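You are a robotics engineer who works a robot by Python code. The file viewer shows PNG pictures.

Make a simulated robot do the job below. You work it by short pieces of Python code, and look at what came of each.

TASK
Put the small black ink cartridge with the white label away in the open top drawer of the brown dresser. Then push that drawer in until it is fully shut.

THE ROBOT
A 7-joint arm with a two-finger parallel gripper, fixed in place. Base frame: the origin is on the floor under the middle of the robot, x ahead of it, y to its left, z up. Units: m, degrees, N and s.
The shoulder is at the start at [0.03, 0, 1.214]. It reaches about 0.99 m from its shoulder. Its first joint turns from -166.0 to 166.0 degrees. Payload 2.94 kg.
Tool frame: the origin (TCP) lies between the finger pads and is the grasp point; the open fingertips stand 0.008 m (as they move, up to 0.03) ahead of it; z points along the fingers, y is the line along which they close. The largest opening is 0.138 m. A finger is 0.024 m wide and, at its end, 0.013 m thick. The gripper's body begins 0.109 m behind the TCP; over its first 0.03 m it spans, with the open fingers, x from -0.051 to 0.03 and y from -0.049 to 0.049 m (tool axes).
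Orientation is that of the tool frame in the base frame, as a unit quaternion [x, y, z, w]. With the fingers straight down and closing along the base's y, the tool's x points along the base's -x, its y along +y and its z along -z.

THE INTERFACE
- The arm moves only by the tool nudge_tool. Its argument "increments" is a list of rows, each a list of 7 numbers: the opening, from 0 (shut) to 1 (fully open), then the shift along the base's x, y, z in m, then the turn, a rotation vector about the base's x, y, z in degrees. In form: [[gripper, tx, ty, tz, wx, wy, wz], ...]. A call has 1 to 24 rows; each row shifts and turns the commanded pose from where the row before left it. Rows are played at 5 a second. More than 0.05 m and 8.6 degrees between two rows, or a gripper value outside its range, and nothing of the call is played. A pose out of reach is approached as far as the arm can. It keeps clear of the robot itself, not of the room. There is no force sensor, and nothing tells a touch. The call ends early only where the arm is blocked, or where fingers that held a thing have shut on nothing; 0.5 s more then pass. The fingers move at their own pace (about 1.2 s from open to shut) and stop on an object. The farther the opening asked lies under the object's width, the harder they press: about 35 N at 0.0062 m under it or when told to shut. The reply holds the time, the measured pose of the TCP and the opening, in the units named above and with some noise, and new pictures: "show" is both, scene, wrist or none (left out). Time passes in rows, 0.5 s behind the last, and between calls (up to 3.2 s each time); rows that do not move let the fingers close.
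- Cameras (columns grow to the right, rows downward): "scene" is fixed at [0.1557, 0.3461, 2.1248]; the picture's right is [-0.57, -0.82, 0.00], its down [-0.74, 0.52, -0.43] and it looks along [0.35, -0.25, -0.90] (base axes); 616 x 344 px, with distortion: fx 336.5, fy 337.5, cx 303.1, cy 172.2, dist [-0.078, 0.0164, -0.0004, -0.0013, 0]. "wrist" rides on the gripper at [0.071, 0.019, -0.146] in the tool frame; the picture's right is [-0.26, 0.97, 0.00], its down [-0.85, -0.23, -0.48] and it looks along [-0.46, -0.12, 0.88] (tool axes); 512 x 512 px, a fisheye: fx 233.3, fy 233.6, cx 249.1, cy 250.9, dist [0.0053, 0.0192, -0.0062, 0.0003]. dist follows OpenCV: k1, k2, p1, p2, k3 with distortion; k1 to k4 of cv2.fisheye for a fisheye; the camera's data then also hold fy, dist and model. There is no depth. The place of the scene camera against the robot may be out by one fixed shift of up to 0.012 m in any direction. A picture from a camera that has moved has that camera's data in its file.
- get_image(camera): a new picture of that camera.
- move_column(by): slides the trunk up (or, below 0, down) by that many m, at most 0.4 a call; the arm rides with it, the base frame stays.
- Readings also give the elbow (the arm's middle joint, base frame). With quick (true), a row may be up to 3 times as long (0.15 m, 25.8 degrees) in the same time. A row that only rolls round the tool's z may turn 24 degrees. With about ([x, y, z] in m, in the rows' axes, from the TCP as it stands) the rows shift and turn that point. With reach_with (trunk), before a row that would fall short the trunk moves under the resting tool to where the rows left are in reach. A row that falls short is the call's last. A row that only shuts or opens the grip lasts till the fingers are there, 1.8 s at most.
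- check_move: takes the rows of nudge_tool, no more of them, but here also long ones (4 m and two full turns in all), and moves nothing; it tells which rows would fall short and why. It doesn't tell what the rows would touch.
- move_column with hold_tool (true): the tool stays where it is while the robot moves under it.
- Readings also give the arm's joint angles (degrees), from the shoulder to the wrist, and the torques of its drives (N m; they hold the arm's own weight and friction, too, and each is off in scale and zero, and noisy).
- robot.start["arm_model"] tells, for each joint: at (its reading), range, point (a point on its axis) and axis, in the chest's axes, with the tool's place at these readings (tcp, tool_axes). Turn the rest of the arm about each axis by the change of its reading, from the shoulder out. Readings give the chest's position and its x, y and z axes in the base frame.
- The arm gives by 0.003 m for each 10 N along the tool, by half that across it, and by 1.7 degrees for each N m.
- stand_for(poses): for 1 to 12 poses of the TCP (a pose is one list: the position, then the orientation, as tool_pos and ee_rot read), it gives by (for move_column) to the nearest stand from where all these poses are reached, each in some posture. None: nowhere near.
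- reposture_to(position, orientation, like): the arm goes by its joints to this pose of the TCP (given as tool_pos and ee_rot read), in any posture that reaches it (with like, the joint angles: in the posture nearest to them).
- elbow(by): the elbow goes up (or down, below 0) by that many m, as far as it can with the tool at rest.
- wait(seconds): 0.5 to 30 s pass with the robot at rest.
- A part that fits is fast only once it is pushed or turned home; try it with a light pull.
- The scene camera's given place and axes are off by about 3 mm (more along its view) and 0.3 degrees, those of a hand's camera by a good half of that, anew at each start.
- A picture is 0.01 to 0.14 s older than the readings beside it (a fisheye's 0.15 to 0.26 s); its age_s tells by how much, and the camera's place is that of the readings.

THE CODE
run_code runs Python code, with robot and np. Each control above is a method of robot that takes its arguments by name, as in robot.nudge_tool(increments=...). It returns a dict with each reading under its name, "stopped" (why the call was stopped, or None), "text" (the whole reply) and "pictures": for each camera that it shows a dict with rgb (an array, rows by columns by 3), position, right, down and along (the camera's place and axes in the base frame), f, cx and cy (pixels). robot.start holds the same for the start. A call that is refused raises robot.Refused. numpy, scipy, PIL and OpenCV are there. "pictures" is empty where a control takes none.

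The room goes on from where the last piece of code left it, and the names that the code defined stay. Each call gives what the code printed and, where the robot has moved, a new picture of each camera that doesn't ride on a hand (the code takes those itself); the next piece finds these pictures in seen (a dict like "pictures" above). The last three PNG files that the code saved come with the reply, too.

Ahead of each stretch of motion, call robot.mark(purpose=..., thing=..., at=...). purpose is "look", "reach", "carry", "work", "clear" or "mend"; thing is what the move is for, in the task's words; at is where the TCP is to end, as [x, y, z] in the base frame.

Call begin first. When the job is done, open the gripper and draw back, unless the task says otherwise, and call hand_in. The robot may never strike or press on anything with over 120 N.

Request:
begin()

```text
The code runs in /workdir/runs/start0.
time_s: 0.0
tool_pos: [0.344, -0.0867, 1.4673]
ee_rot: [0.0, 1.0, 0.0, 0.0]
width: 0.1379
joint angles: [16.0, -3.2, 0.5, 70.9, 0.0, 112.4, -15.4]
joint torques: [-0.59, -8.68, -0.53, -7.41, 0.01, 0.2, -0.07]
elbow: [0.0428, -0.0048, 1.5723]
trunk travel left (down, up): [-0.434, 0.02]
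chest position: [-0.0004, -0.001, 1.2136]
chest axes: [[1.0, 0.0, 0.0], [0.0, 1.0, 0.0], [0.0, 0.0, 1.0]]
at 0 s; pictures: scene
```

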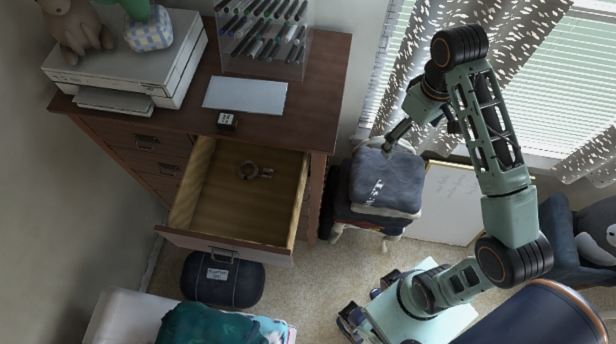

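```python
import numpy as np, cv2
from PIL import Image
print(robot.start.keys())
print(robot.start['text'])
print(robot.start['arm_model'])
s=robot.get_image(camera='scene'); w=robot.get_image(camera='wrist')
for r in (s,w):
    for k,p in r['pictures'].items():
        print(k,{a:b for a,b in p.items() if a!='rgb'})
S0=s['pictures']['scene']; W0=w['pictures']['wrist']
Image.fromarray(S0['rgb']).resize((1848,1032),Image.LANCZOS).save('s0.png')
Image.fromarray(W0['rgb']).resize((1024,1024),Image.LANCZOS).save('w0.png')
```

```text
dict_keys(['stopped', 'text', 'time_s', 'tool_pos', 'ee_rot', 'width', 'joint angles', 'joint torques', 'elbow', 'trunk travel left (down, up)', 'chest position', 'chest axes', 'pictures', 'arm_model'])
time_s: 0.0
tool_pos: [0.344, -0.0867, 1.4673]
ee_rot: [0.0, 1.0, 0.0, 0.0]
width: 0.1379
joint angles: [16.0, -3.2, 0.5, 70.9, 0.0, 112.4, -15.4]
joint torques: [-0.59, -8.68, -0.53, -7.41, 0.01, 0.2, -0.07]
elbow: [0.0428, -0.0048, 1.5723]
trunk travel left (down, up): [-0.434, 0.02]
chest position: [-0.0004, -0.001, 1.2136]
chest axes: [[1.0, 0.0, 0.0], [0.0, 1.0, 0.0], [0.0, 0.0, 1.0]]
{'at': [15.97, -3.21, 0.52, 70.86, 0.04, 112.36, -15.43], 'range': [[-164.0, 164.0], [-84.0, 118.0], [-147.0, 147.0], [2.0, 147.0], [-164.0, 164.0], [-115.0, 115.0], [-172.0, 172.0]], 'point': [[0.03, 0.0, -0.14], [0.03, 0.0, 0.0], [0.0242, 0.0017, 0.1078], [0.0435, -0.0036, 0.3613], [0.1309, -0.0276, 0.4356], [0.343, -0.0862, 0.5261], [0.343, -0.0862, 0.4561]], 'axis': [[0.0, 0.0, -1.0], [0.2751, 0.9614, 0.0], [-0.0538, 0.0154, 0.9984], [0.2663, 0.9639, -0.0005], [0.8915, -0.2461, 0.3803], [0.2661, 0.964, 0.0001], [0.0, 0.0001, -1.0]], 'slides': [False, False, False, False, False, False, False], 'tcp': [0.343, -0.0862, 0.2541], 'tool_axes': [[-1.0, 0.0, 0.0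], [0.0, 1.0, 0.0001], [0.0, 0.0001, -1.0]]}
scene {'position': array([0.1557, 0.3461, 2.1248]), 'right': array([-0.572 , -0.8203,  0.    ]), 'down': array([-0.7409,  0.5166, -0.4291]), 'along': array([ 0.352 , -0.2455, -0.9032]), 'f': 336.5, 'cx': 303.1, 'cy': 172.2, 'fy': 337.5, 'dist': array([-0.078 ,  0.0164, -0.0004, -0.0013,  0.    ]), 'model': 'radial', 'age_s': 0.098}
wrist {'position': array([ 0.2717, -0.0668,  1.6132]), 'right': array([ 0.2621,  0.9651, -0.0015]), 'down': array([ 0.8489, -0.2297,  0.476 ]), 'along': array([ 0.459 , -0.126 , -0.8794]), 'f': 233.3, 'cx': 249.1, 'cy': 250.9, 'fy': 233.6, 'dist': array([ 0.0053,  0.0192, -0.0062,  0.0003]), 'model': 'fisheye', 'age_s': 0.206}
at 0 s; pictures: s0.png, w0.png
```

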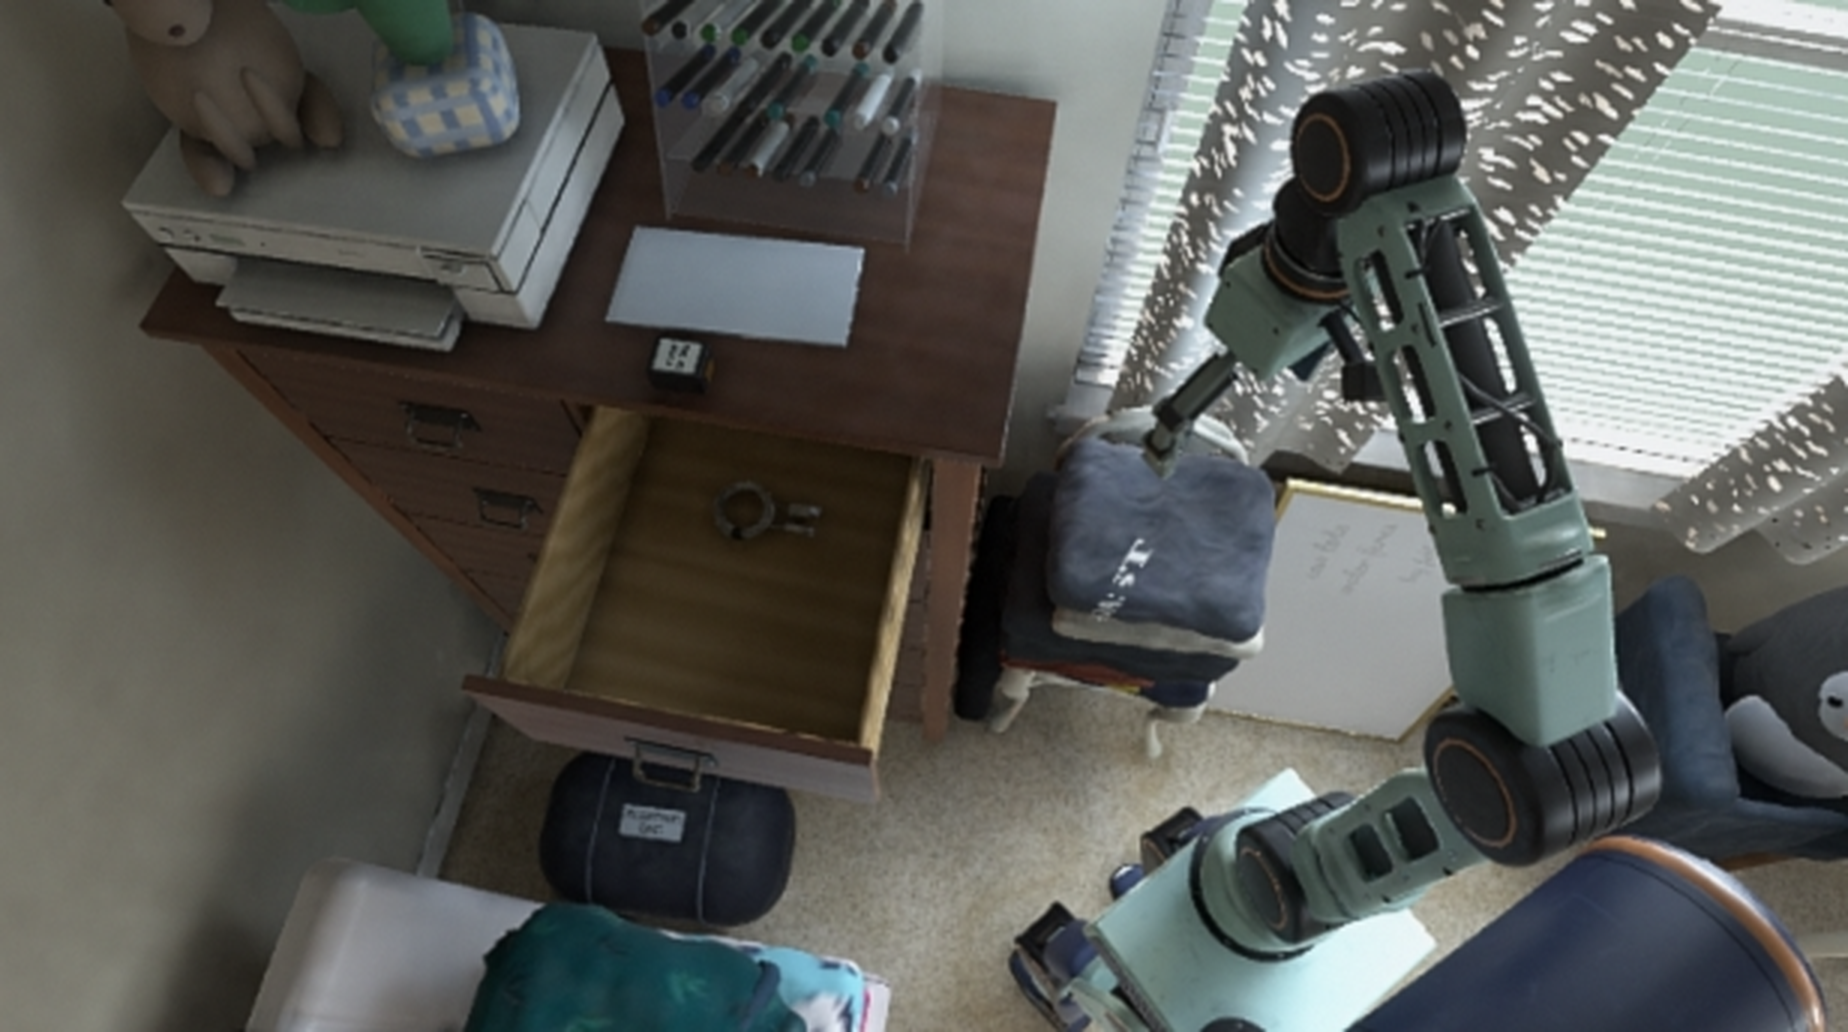

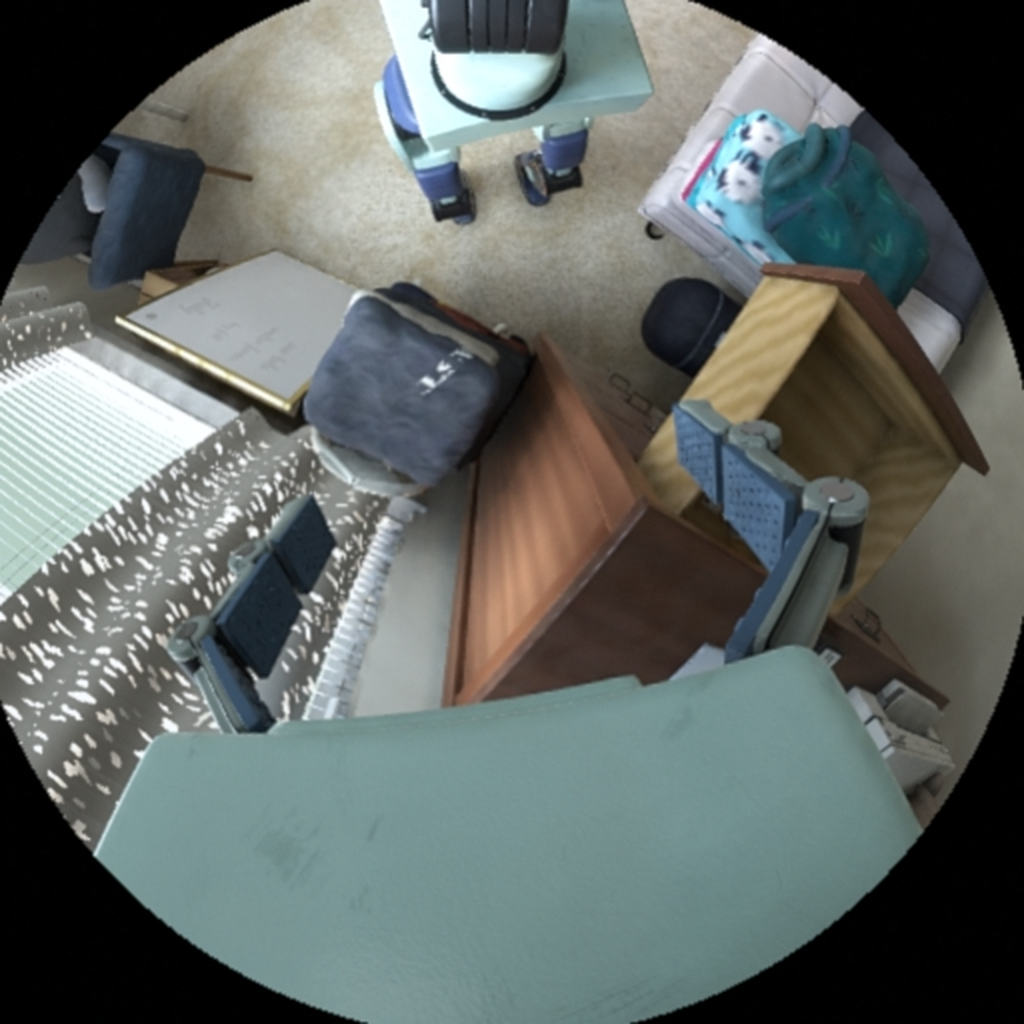

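```python
from scipy.spatial.transform import Rotation as R
def KD(c):
    return np.array([[c['f'],0,c['cx']],[0,c.get('fy',c['f']),c['cy']],[0,0,1.]]),np.array(c['dist'],float)
def axes(c): return np.array([c['right'],c['down'],c['along']],float).T
def ray(c,u,v):
    K,D=KD(c); p=np.array([[[u,v]]],float)
    if c['model']=='fisheye':
        x=(u-K[0,2])/K[0,0]; y=(v-K[1,2])/K[1,1]; td=np.hypot(x,y); t=td
        for i in range(30):
            t=td/(1+D[0]*t**2+D[1]*t**4+D[2]*t**6+D[3]*t**8)
        d=np.array([x/td*np.sin(t),y/td*np.sin(t),np.cos(t)])
    else:
        x,y=cv2.undistortPoints(p,K,D)[0,0]; d=np.array([x,y,1.])
    d=axes(c)@d
    return np.array(c['position'],float),d/np.linalg.norm(d)
def proj(c,P):
    P=np.atleast_2d(np.array(P,float)); K,D=KD(c)
    q=(P-c['position'])@axes(c)
    if c['model']=='fisheye':
        r=np.hypot(q[:,0],q[:,1]); t=np.arctan2(r,q[:,2]); td=t*(1+D[0]*t**2+D[1]*t**4+D[2]*t**6+D[3]*t**8)
        return np.c_[K[0,0]*td*q[:,0]/r+K[0,2],K[1,1]*td*q[:,1]/r+K[1,2]]
    return cv2.projectPoints(q,np.zeros(3),np.zeros(3),K,D)[0][:,0]
def onz(c,u,v,z):
    o,d=ray(c,u,v); return o+d*(z-o[2])/d[2]
def tri(*obs):
    A=np.zeros((3,3));b=np.zeros(3);rs=[ray(*o) for o in obs]
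    for o,d in rs:
        M=np.eye(3)-np.outer(d,d);A+=M;b+=M@o
    P=np.linalg.solve(A,b)
    return P.round(4),[round(float(np.linalg.norm(np.cross(P-o,d))),4) for o,d in rs]
def crop(c,x0,y0,x1,y1,k,name,gam=0.7,pts=None,step=10):
    im=c['rgb'] if isinstance(c,dict) else c
    a=im[y0:y1,x0:x1].astype(np.float32)/255
    a=cv2.resize(a,None,fx=k,fy=k,interpolation=cv2.INTER_CUBIC)
    a=(np.clip(a,0,1)**gam*255).astype(np.uint8).copy()
    for x in range((x0//step+1)*step,x1,step):
        X=int((x-x0+.5)*k); cv2.line(a,(X,0),(X,8),(255,255,0),1); cv2.putText(a,str(x),(X-12,20),0,.4,(255,255,0),1)
    for y in range((y0//step+1)*step,y1,step):
        Y=int((y-y0+.5)*k); cv2.line(a,(0,Y),(8,Y),(255,255,0),1); cv2.putText(a,str(y),(10,Y+4),0,.4,(255,255,0),1)
    if pts is not None:
        for u,v in pts:
            cv2.circle(a,(int((u-x0+.5)*k),int((v-y0+.5)*k)),3,(255,0,0),-1)
    Image.fromarray(a).save(name)
def avg(cam,n=8):
    ps=[robot.get_image(camera=cam)['pictures'][cam] for i in range(n)]
    c=dict(ps[-1]); c['rgb']=np.mean([p['rgb'] for p in ps],0).round().astype(np.uint8)
    for k in ('position','right','down','along'): c[k]=np.mean([p[k] for p in ps],0)
    return c
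S0=avg('scene');W0=avg('wrist')
crop(S0,140,90,360,280,6,'a.png')
crop(W0,290,110,512,380,5,'b.png')
crop(S0,205,100,250,140,24,'c.png',gam=.55,step=5)
```

```text
at 0 s; pictures: a.png, b.png, c.png
```

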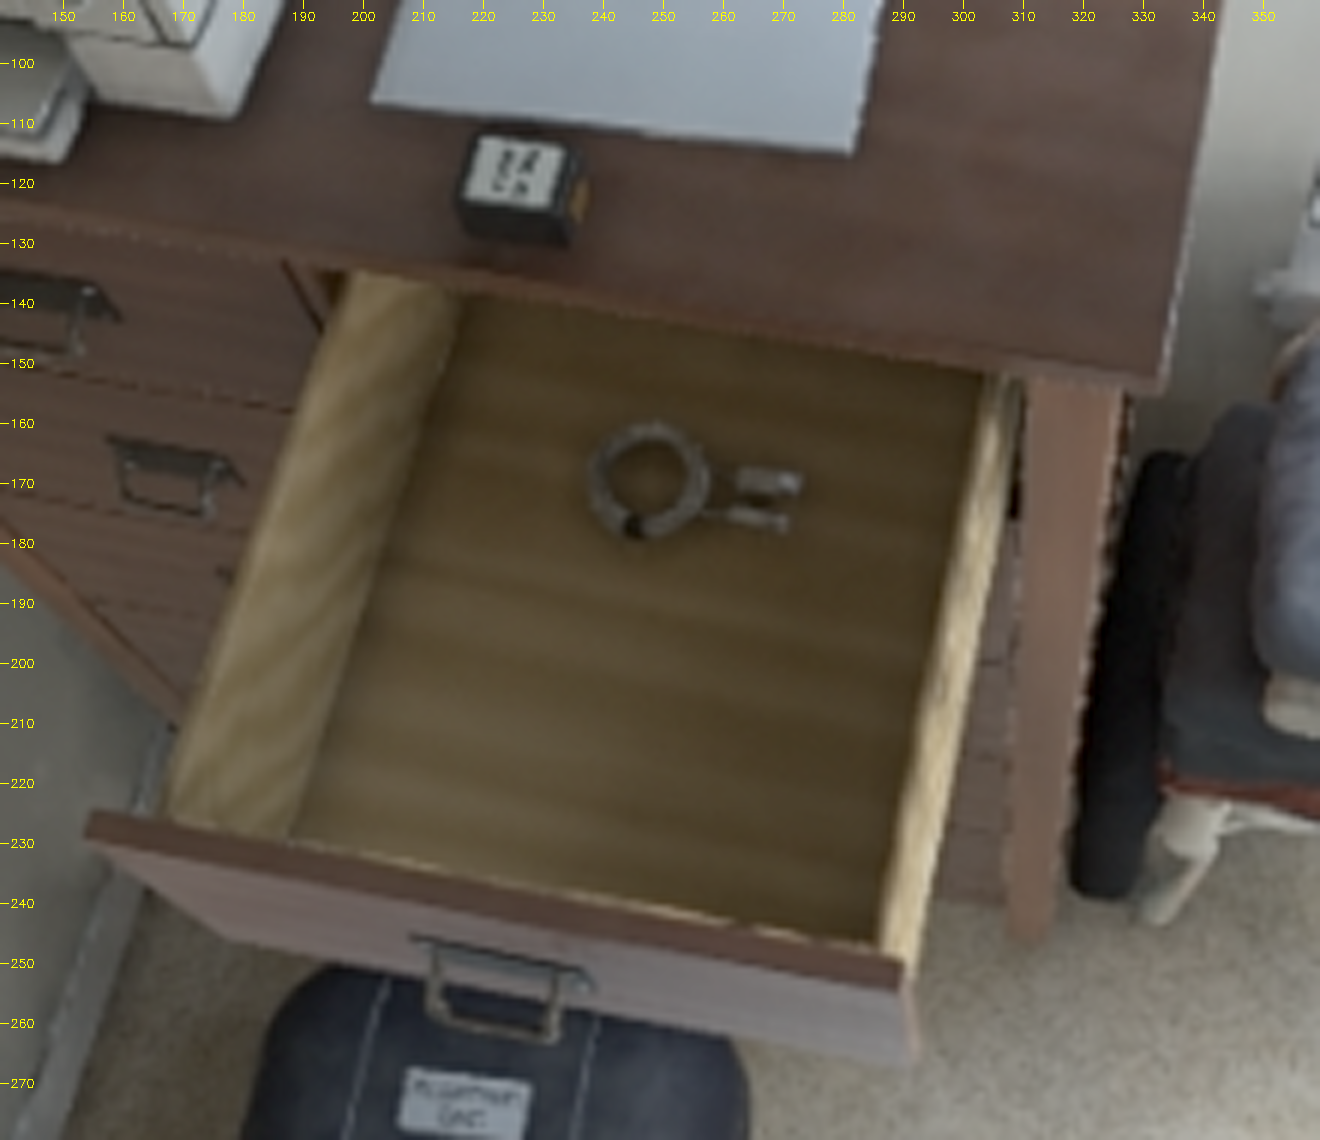

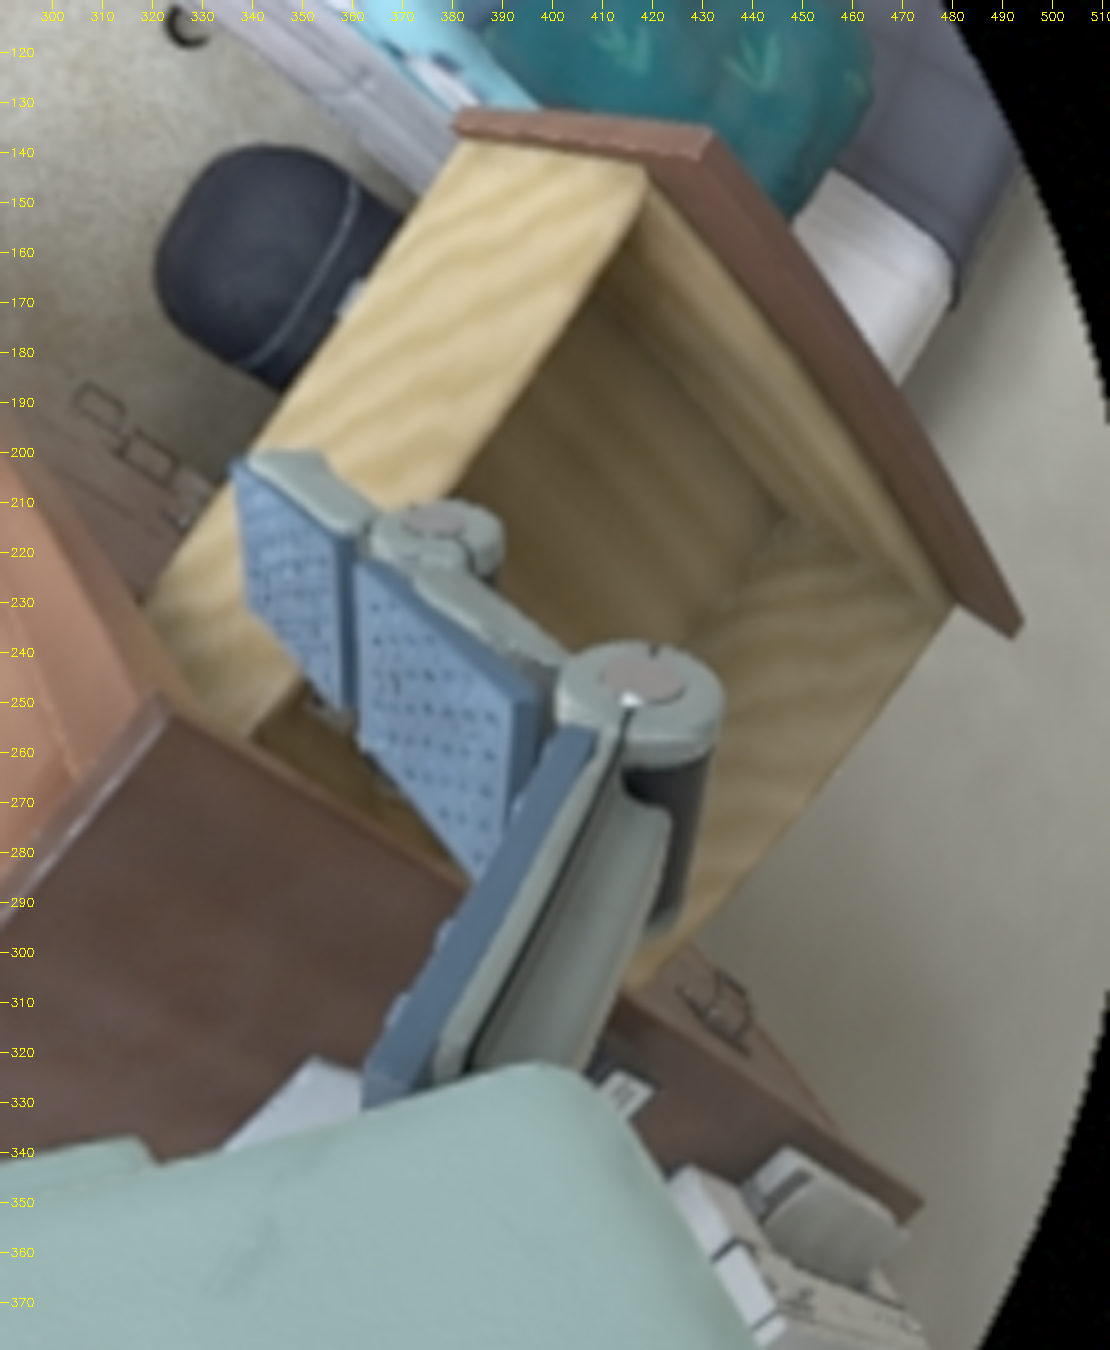

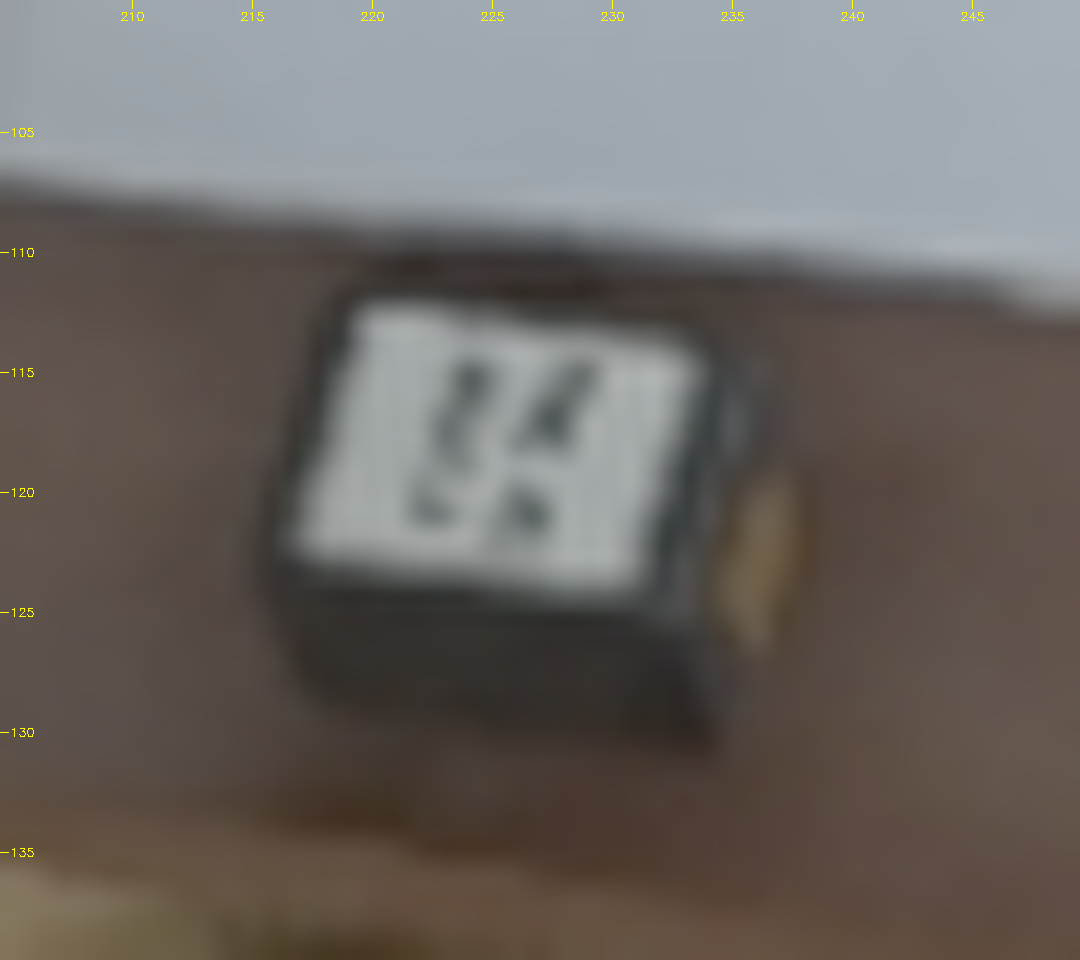

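```python
pairs={'top FR corner':((333.5,152.5),(323,252)),
'top FL corner':((46.5,108.5),(474,350.5)),
'front top R outer':((290.3,254),(432,135.5)),
'front top L outer':((153.5,228.5),(494.3,234)),
'front top L inner':((155,224.7),(492.3,237.5)),
'front bot R outer':((291.5,266.5),(382,131)),
'paper FR':((281.7,115),(352.3,321)),
'label FL':((216.5,122.7),(420.3,327.7)),
'label FR':((231.2,124.2),(413.5,324.2)),
'side R top front':((288,247.5),(419,145)),
}
for k,(a,b) in pairs.items(): print(k,tri((S0,*a),(W0,*b)))
crop(S0,20,0,380,170,4,'a.png')
```

```text
top FR corner (array([0.4881, 0.0066, 1.2705]), [0.0018, 0.0018])
top FL corner (array([1.1482, 0.6643, 1.2722]), [0.0, 0.0])
front top R outer (array([0.323 , 0.2686, 1.2417]), [0.0022, 0.0022])
front top L outer (array([0.5939, 0.5395, 1.2383]), [0.0018, 0.0018])
front top L inner (array([0.6018, 0.5312, 1.239 ]), [0.0012, 0.0012])
front bot R outer (array([0.3246, 0.2701, 1.0465]), [0.0032, 0.0032])
paper FR (array([0.6813, 0.0591, 1.2738]), [0.0014, 0.0014])
label FL (array([0.7499, 0.2395, 1.3054]), [0.0002, 0.0002])
label FR (array([0.7166, 0.2078, 1.3106]), [0.0004, 0.0004])
side R top front (array([0.346 , 0.2608, 1.208 ]), [0.0039, 0.0039])
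at 0 s; pictures: a.png
```

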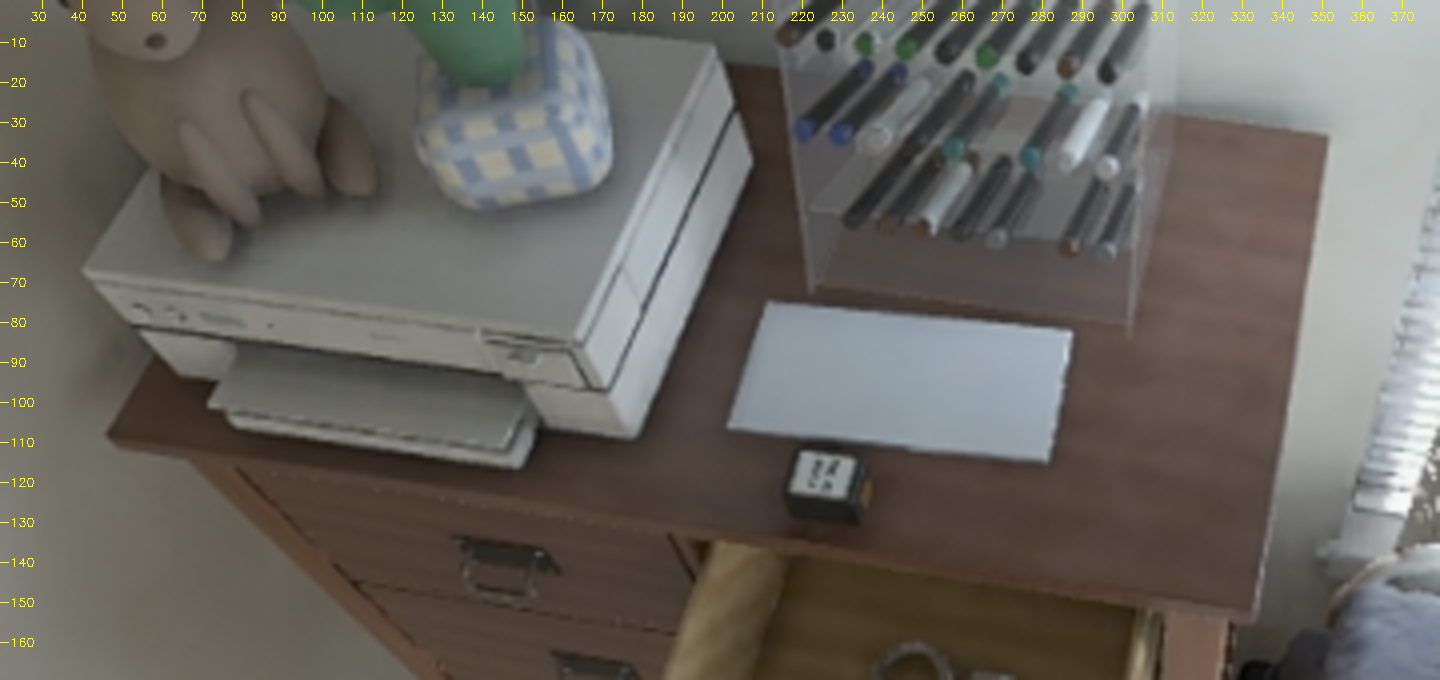

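```python
A=np.array([1,1,0])/2**.5; N=np.array([1,-1,0])/2**.5; Z=np.array([0,0,1.])
def sd(p): p=np.array(p); return np.array([p@A,p@N,p[2]]).round(4)
def P(s,d,z): return s*A+d*N+z*Z
def ond(c,u,v,d0):
    o,d=ray(c,u,v); return o+d*(d0-o@N)/(d@N)
def ons(c,u,v,s0):
    o,d=ray(c,u,v); return o+d*(s0-o@A)/(d@A)
for uv in [(219.3,112),(233.8,113.6),(231.2,124.2),(216.5,122.7)]: print('label',sd(onz(S0,*uv,1.308)))
for uv in [(217.5,129),(234.3,131)]: print('cart bottom',sd(onz(S0,*uv,1.272)))
for k,uv in {'rackL':(222,72),'rackR':(302,83),'printerFR':(178,109),'paperFL':(201,106.5),'paperFR':(281.7,115),'BR':(351,33)}.items(): print(k,sd(onz(S0,*uv,1.272)))
for k,uv in {'plateL':(208,245.5),'plateR':(237,251.5),'plateRb':(238,254.5),'bailL':(212,259),'bailR':(232,263),'botL':(178,246)}.items(): print(k,sd(ond(S0,*uv,0.0385)))
for k,uv in {'sideL front':(167,226),'sideL back':(198.5,135),'sideR back':(305,152),'sideR front':(287,247)}.items(): print(k,sd(onz(S0,*uv,1.21)))
for k,uv in {'floorL front':(187.5,229),'floorL back':(217,139)}.items(): print(k,sd(ons(S0,*uv,0.775)))
for k,uv in {'cable':(247.5,169.5),'cable front':(246,180),'cable left':(237,169),'plug':(273,170)}.items(): print(k,sd(onz(S0,*uv,1.075)))
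for k,uv in {'left drawer top R corner':(187,132.5)}.items(): print(k,sd(onz(S0,*uv,1.24)))
def ori(az,tilt):
    # fingers lean toward azimuth az by tilt from straight down
    return R.from_euler('z',az,degrees=True)*R.from_euler('y',-tilt,degrees=True)*R.from_quat([0,1,0,0])
print(ori(45,35).as_matrix().round(3))
cur=robot.start
def longrow(p0,r0,p1,r1,g): return [g,*(np.array(p1)-p0),*(r1*r0.inv()).as_rotvec(degrees=True)]
for t in (25,30,35,40):
    r1=ori(45,t); G=P(0.670,0.378,1.306); pre=G-0.1*r1.as_matrix()[:,2]
    rows=[longrow(np.array(cur['tool_pos']),R.from_quat(cur['ee_rot']),pre,r1,.7),longrow(pre,r1,G,r1,.7),longrow(G,r1,G+.04*Z,r1,.7)]
    print(t,robot.check_move(increments=[[float(x) for x in r] for r in rows])['text'])
```

```text
label [0.7013 0.3974 1.308 ]
label [0.6572 0.3991 1.308 ]
label [0.6548 0.3619 1.308 ]
label [0.6986 0.3596 1.308 ]
cart bottom [0.7042 0.3602 1.272 ]
cart bottom [0.6523 0.362  1.272 ]
rackL [0.7539 0.5772 1.272 ]
rackR [0.4851 0.5765 1.272 ]
printerFR [0.8484 0.4101 1.272 ]
paperFL [0.7794 0.4312 1.272 ]
paperFR [0.5242 0.4429 1.272 ]
BR [0.3539 0.8318 1.272 ]
plateL [0.6682 0.0385 1.1519]
plateR [0.5817 0.0385 1.144 ]
plateRb [0.5873 0.0385 1.0968]
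bailL [0.7209 0.0385 0.8996]
bailR [0.6463 0.0385 0.8965]
botL [0.8017 0.0385 1.0391]
sideL front [0.781  0.0599 1.21  ]
sideL back [0.7837 0.3639 1.21  ]
sideR back [0.4374 0.3623 1.21  ]
sideR front [0.4347 0.0634 1.21  ]
floorL front [0.775  0.092  1.0729]
floorL back [0.775  0.4335 1.0736]
cable [0.6342 0.3327 1.075 ]
cable front [0.6296 0.2931 1.075 ]
cable left [0.6708 0.3282 1.075 ]
plug [0.5465 0.3464 1.075 ]
left drawer top R corner [0.8083 0.3501 1.24  ]
[[-0.579 -0.707  0.406]
 [-0.579  0.707  0.406]
 [-0.574 -0.    -0.819]]
25 would fall short: row 1, 2, 3 (row 1: the arm is stretched; short by 0.064 m and 7.0 degrees; no clear posture reaches the last pose from here; it does with the tool turned by [21.0, -21.0, 0.0] degrees about the base axes; with reach_with the robot looks for a place from which the rows are in reach)
30 would fall short: row 3 (row 3: the arm is stretched; short by 0.022 m and 0.0 degrees; no clear posture reaches the last pose from here; it does with the tool turned by [11.0, -11.0, 0.0] degrees about the base axes; with reach_with the robot looks for a place from which the rows are in reach)
35 every row is in reach
40 every row is in reach
at 0 s; pictures: scene
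```

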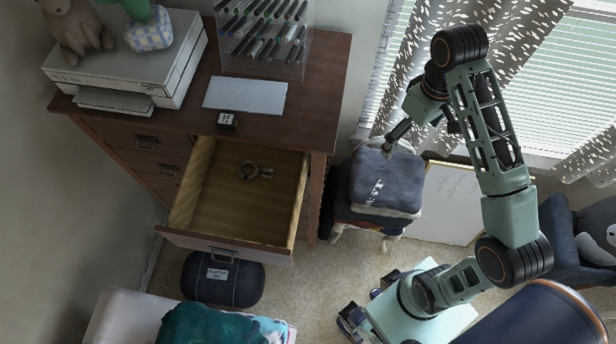

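```python
cmd={'p':np.array(cur['tool_pos'],float),'r':R.from_quat(cur['ee_rot']),'g':1.0}
def ease(n):
    t=np.arange(n+1)/n; return t*t*(3-2*t)
def rows_from(ps,rs,gs):
    rows=[];p0=cmd['p'];r0=cmd['r']
    for p,r,g in zip(ps,rs,gs):
        rows.append([float(x) for x in longrow(p0,r0,p,r,g)]);p0=np.array(p);r0=r
    return rows
def line(p1,r1=None,g=None,n=10):
    r1=cmd['r'] if r1 is None else r1; g=cmd['g'] if g is None else g
    e=ease(n)[1:]; rv=(r1*cmd['r'].inv()).as_rotvec()
    return [cmd['p']+(p1-cmd['p'])*t for t in e],[R.from_rotvec(rv*t)*cmd['r'] for t in e],[cmd['g']+(g-cmd['g'])*t for t in e]
def play(path,**kw):
    global cur
    rows=rows_from(*path)
    cur=robot.nudge_tool(increments=rows,**kw)
    cmd.update(p=np.array(path[0][-1]),r=path[1][-1],g=path[2][-1])
    print(cur['text']);print('stopped',cur['stopped'],'sd',sd(cur['tool_pos']),'cmd',sd(cmd['p']))
    return cur
def chk(path):
    rows=np.array(rows_from(*path)); print('max step',np.linalg.norm(rows[:,1:4],axis=1).max().round(4),np.linalg.norm(rows[:,4:],axis=1).max().round(2))
    t=robot.check_move(increments=rows.tolist())['text'];print(t);return 'every row' in t
RG=ori(45,38); G=P(0.668,0.379,1.307); pre=G-0.085*RG.as_matrix()[:,2]
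path=line(pre,RG,0.62,n=16)
if chk(path):
    robot.mark(purpose='reach',thing='small black ink cartridge with the white label',at=G.tolist())
    play(path)
    W1=avg('wrist',5);S1=avg('scene',5)
    Image.fromarray(W1['rgb']).resize((1024,1024),Image.LANCZOS).save('w1.png')
```

```text
max step 0.042 5.43
every row is in reach
time_s: 3.6
tool_pos: [0.7043, 0.168, 1.3732]
ee_rot: [-0.36, 0.875, 0.123, 0.3]
width: 0.0873
joint angles: [2.4, 31.9, 15.2, 50.3, 14.5, 68.1, -38.2]
joint torques: [0.07, -20.59, 1.17, -8.46, 0.71, -0.65, -0.03]
elbow: [0.2495, 0.0007, 1.5022]
joints allow a turn about the tool's z of: [220.0, -140.0]
trunk travel left (down, up): [-0.434, 0.02]
chest position: [-0.0002, -0.0009, 1.2136]
chest axes: [[1.0, 0.0, -0.0002], [0.0, 1.0, -0.0001], [0.0002, 0.0001, 1.0]]
stopped None sd [0.6168 0.3792 1.3732] cmd [0.6157 0.379  1.374 ]
at 4 s; pictures: scene, w1.png
```

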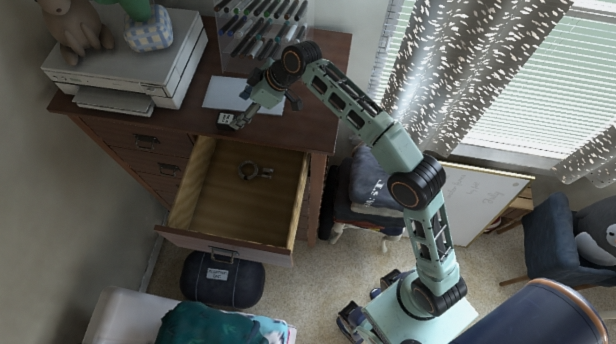

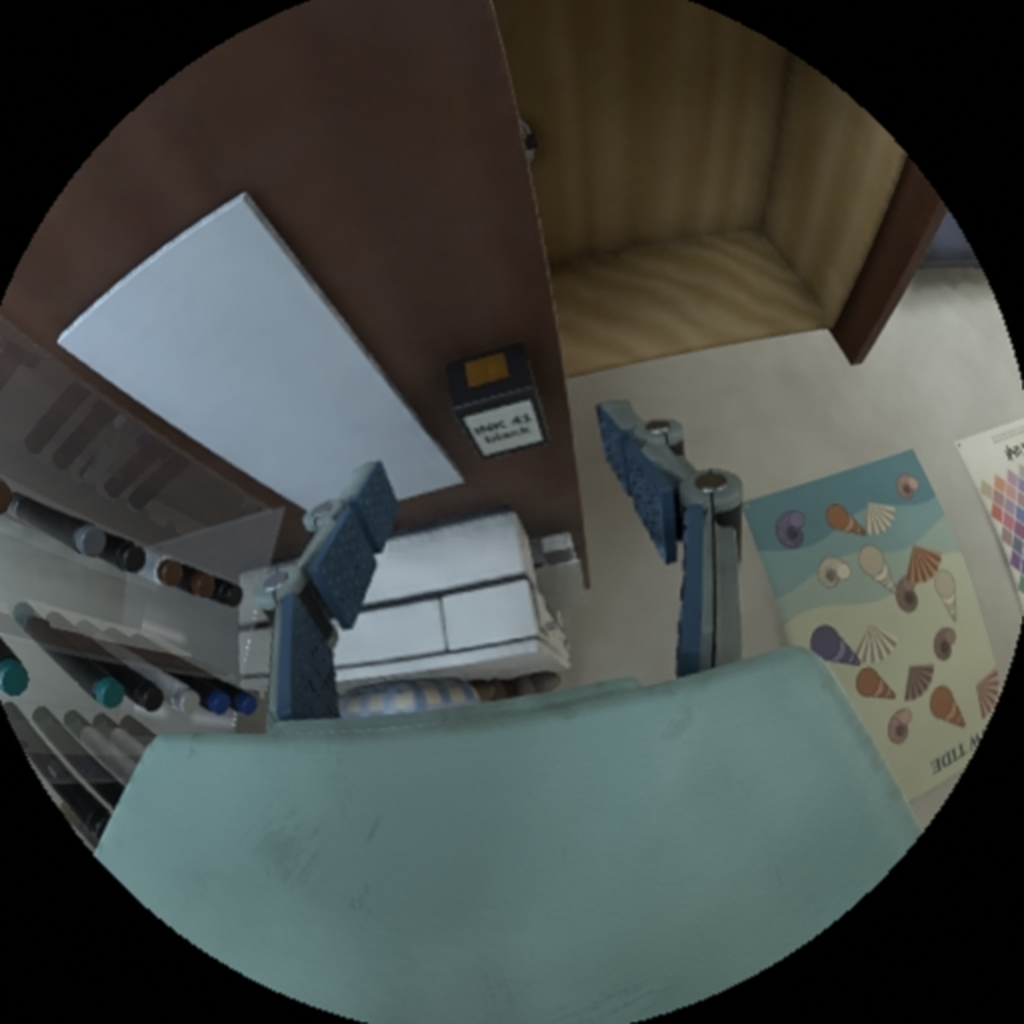

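```python
crop(W1,205,155,295,245,12,'a.png',gam=.55,step=5)
crop(W1,260,10,480,210,5,'b.png',gam=.6)
crop(W1,130,180,380,320,5,'c.png',gam=.6)
```

```text
at 4 s; pictures: a.png, b.png, c.png
```

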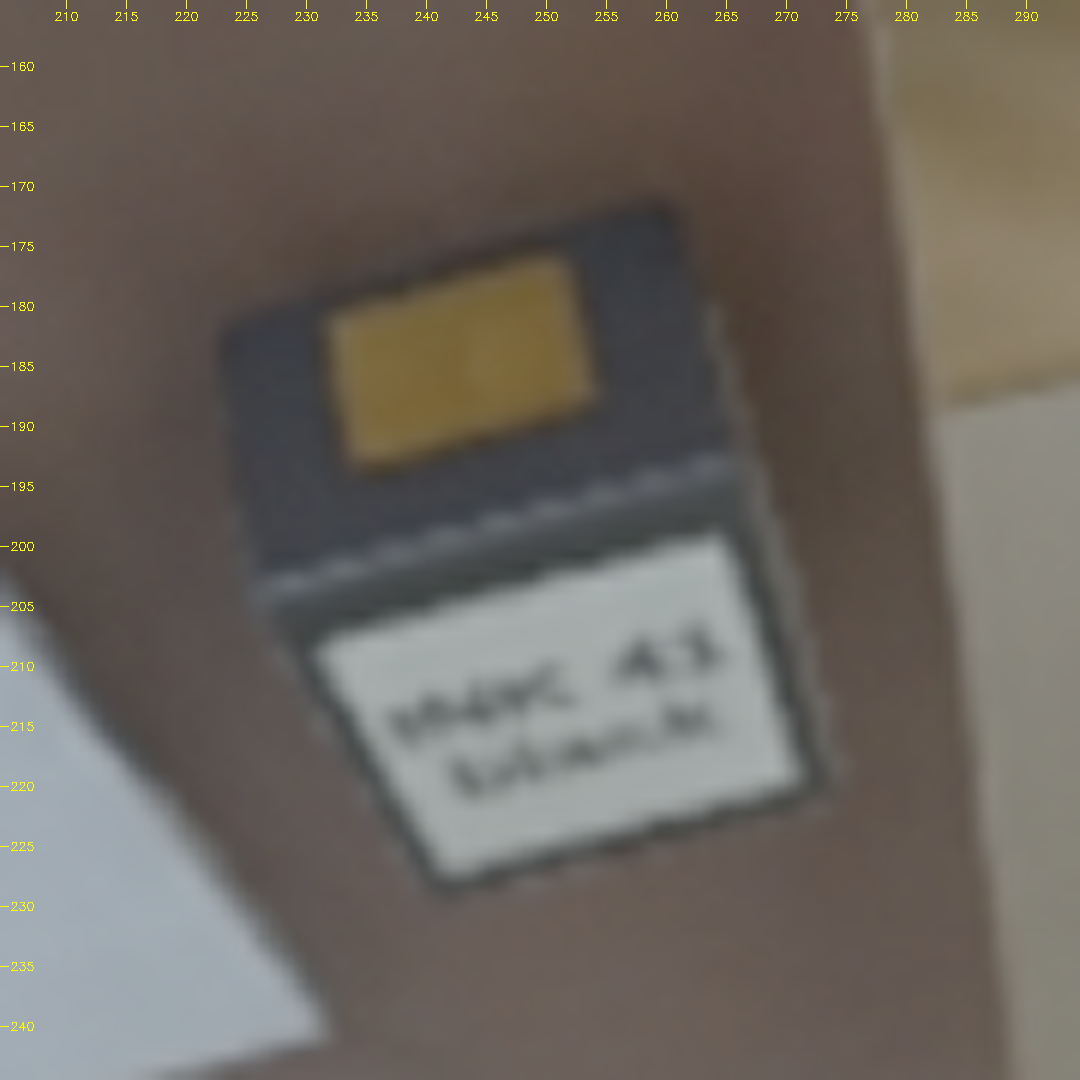

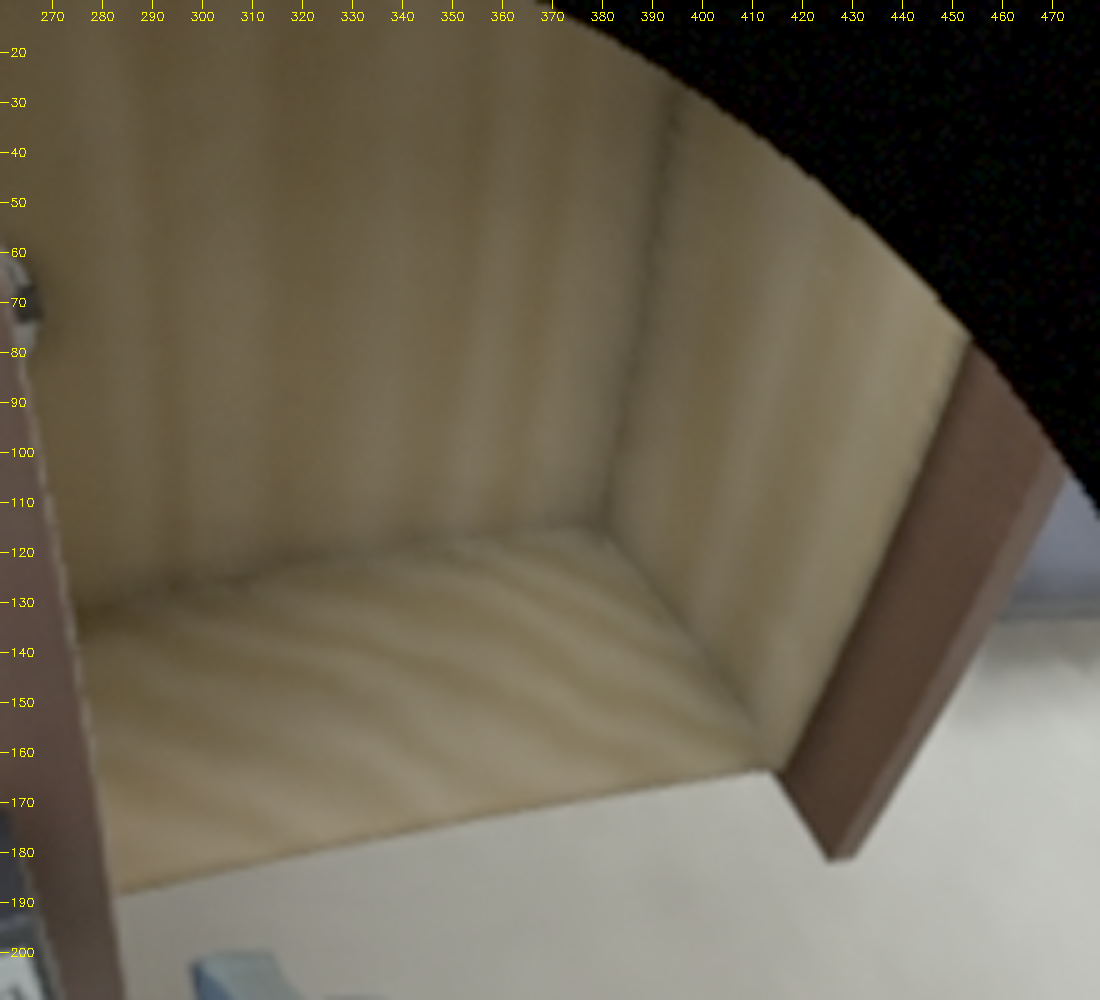

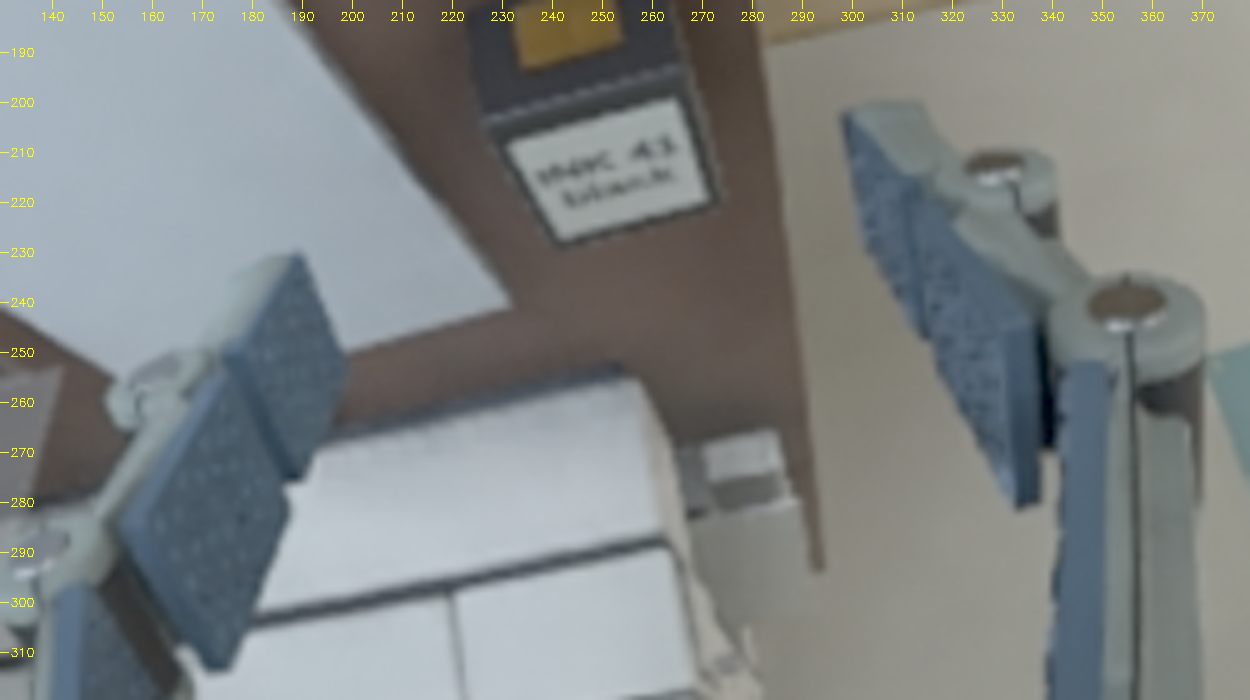

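```python
def T(k,*o):
    p,e=tri(*o);print(k,sd(p),e)
T('label FL',(S0,216.5,122.7),(W0,420.3,327.7),(W1,271.7,219.3))
T('label FR',(S0,231.2,124.2),(W0,413.5,324.2),(W1,264.7,198.7))
T('label FR w',(W0,413.5,324.2),(W1,264.7,198.7))
T('label BL',(S0,219.3,112),(W1,241.5,228))
T('label BR',(S0,233.8,113.6),(W1,230.5,208.5))
T('paper FR',(S0,281.7,115),(W0,352.3,321),(W1,122.5,97))
T('paper FR w',(W0,352.3,321),(W1,122.5,97))
T('paper FL',(S0,201,106.5),(W1,232,241))
T('front top L inner',(S0,155,224.7),(W0,492.3,237.5),(W1,425.5,182))
T('front top L outer',(S0,153.5,228.5),(W0,494.3,234),(W1,430.5,181))
T('floor corner',(W0,445,213),(W1,381,115))
T('cable tie',(S0,245,177.3),(W1,265,70))
for uv in [(222.5,182),(261,170.5)]: print('bottom',sd(onz(W1,*uv,1.272)))
for uv in [(225.5,204.5),(267,193),(274.5,221),(240.5,230)]: print('top',sd(onz(W1,*uv,1.306)))
for uv in [(381,115),(340,119),(300,126),(278,131)]: print('floor edge',sd(ons(W1,*uv,.775)),sd(ons(W1,*uv,.77)))
for uv in [(187.5,229),(217,139)]: print('floor edge scene',sd(ons(S0,*uv,.775)),sd(ons(S0,*uv,.77)))
for uv in [(381,115),(386,80),(394,35)]: print('floor front edge',sd(onz(W1,*uv,1.07)))
# fingertips in the tool frame
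Rm=R.from_quat(cur['ee_rot']).as_matrix();tp=np.array(cur['tool_pos'])
for uv,y in [((298,202),.0436),((302.5,229),.0436),((189.5,230),-.0436),((199,254),-.0436),((312,215),.0436),((176,251),-.0436)]:
    o,d=ray(W1,*uv);o=Rm.T@(o-tp);d=Rm.T@d;print('tip',(o+d*(y-o[1])/d[1]).round(4))
```

```text
label FL [0.6987 0.3598 1.3073] [0.0002, 0.0015, 0.0014]
label FR [0.6541 0.3602 1.3106] [0.0002, 0.0008, 0.0007]
label FR w [0.6599 0.3608 1.3067] [0.0001, 0.0001]
label BL [0.7002 0.3955 1.3097] [0.0006, 0.0006]
label BR [0.6555 0.396  1.3116] [0.0007, 0.0007]
paper FR [0.5253 0.4402 1.2729] [0.0023, 0.0014, 0.0021]
paper FR w [0.5288 0.4416 1.2682] [0.0, 0.0]
paper FL [0.774  0.4241 1.2831] [0.0002, 0.0002]
front top L inner [0.8026 0.0503 1.2384] [0.0009, 0.002, 0.0016]
front top L outer [0.8017 0.0386 1.2389] [0.0014, 0.0024, 0.0012]
floor corner [0.7752 0.0665 1.0583] [0.0055, 0.0055]
cable tie [0.6371 0.3053 1.0673] [0.0004, 0.0004]
bottom [0.6577 0.4003 1.272 ]
bottom [0.6563 0.3571 1.272 ]
top [0.6537 0.3995 1.306 ]
top [0.6529 0.3573 1.306 ]
top [0.7086 0.3565 1.306 ]
top [0.7096 0.3982 1.306 ]
floor edge [0.775  0.0675 1.0664] [0.77   0.0724 1.0726]
floor edge [0.775  0.1667 1.0631] [0.77   0.1698 1.0694]
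floor edge [0.775  0.255  1.0634] [0.77   0.2567 1.0697]
floor edge [0.775  0.3014 1.0643] [0.77   0.3024 1.0706]
floor edge scene [0.775  0.092  1.0729] [0.77   0.0893 1.0854]
floor edge scene [0.775  0.4335 1.0736] [0.77   0.4268 1.0861]
floor front edge [0.7721 0.0703 1.07  ]
floor front edge [0.6846 0.0755 1.07  ]
floor front edge [0.5906 0.0731 1.07  ]
tip [0.0121 0.0436 0.0288]
tip [-0.0134  0.0436  0.0327]
tip [ 0.0152 -0.0436  0.0199]
tip [-0.0067 -0.0436  0.0193]
tip [ 0.0187  0.0436 -0.0197]
tip [ 0.0165 -0.0436 -0.0172]
at 4 s; pictures: none, as the robot has not moved
```

```python
G=P(0.672,0.378,1.308)
path=line(G,RG,0.5,n=7)
if chk(path):
    robot.mark(purpose='reach',thing='small black ink cartridge with the white label',at=G.tolist())
    path[0].append(G);path[1].append(RG);path[2].append(0.25)
    play(path)
    W2=avg('wrist',5)
    Image.fromarray(W2['rgb']).resize((1024,1024),Image.LANCZOS).save('w2.png')
    grasp_read=dict(cur)
```

```text
max step 0.0185 0.0
every row is in reach
time_s: 6.7
tool_pos: [0.7413, 0.209, 1.3101]
ee_rot: [-0.362, 0.873, 0.125, 0.303]
width: 0.0421
joint angles: [-2.0, 39.4, 14.8, 48.4, 12.7, 61.2, -37.2]
joint torques: [0.62, -18.46, 0.5, -6.71, -0.07, -0.19, -0.1]
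elbow: [0.2836, 0.0169, 1.4703]
joints allow a turn about the tool's z of: [220.0, -150.0]
trunk travel left (down, up): [-0.434, 0.02]
chest position: [0.0002, 0.0001, 1.2144]
chest axes: [[1.0, 0.0, 0.0008], [0.0, 1.0, 0.0001], [-0.0008, -0.0001, 1.0]]
stopped None sd [0.672  0.3764 1.3101] cmd [0.672 0.378 1.308]
at 7 s; pictures: scene, w2.png
```

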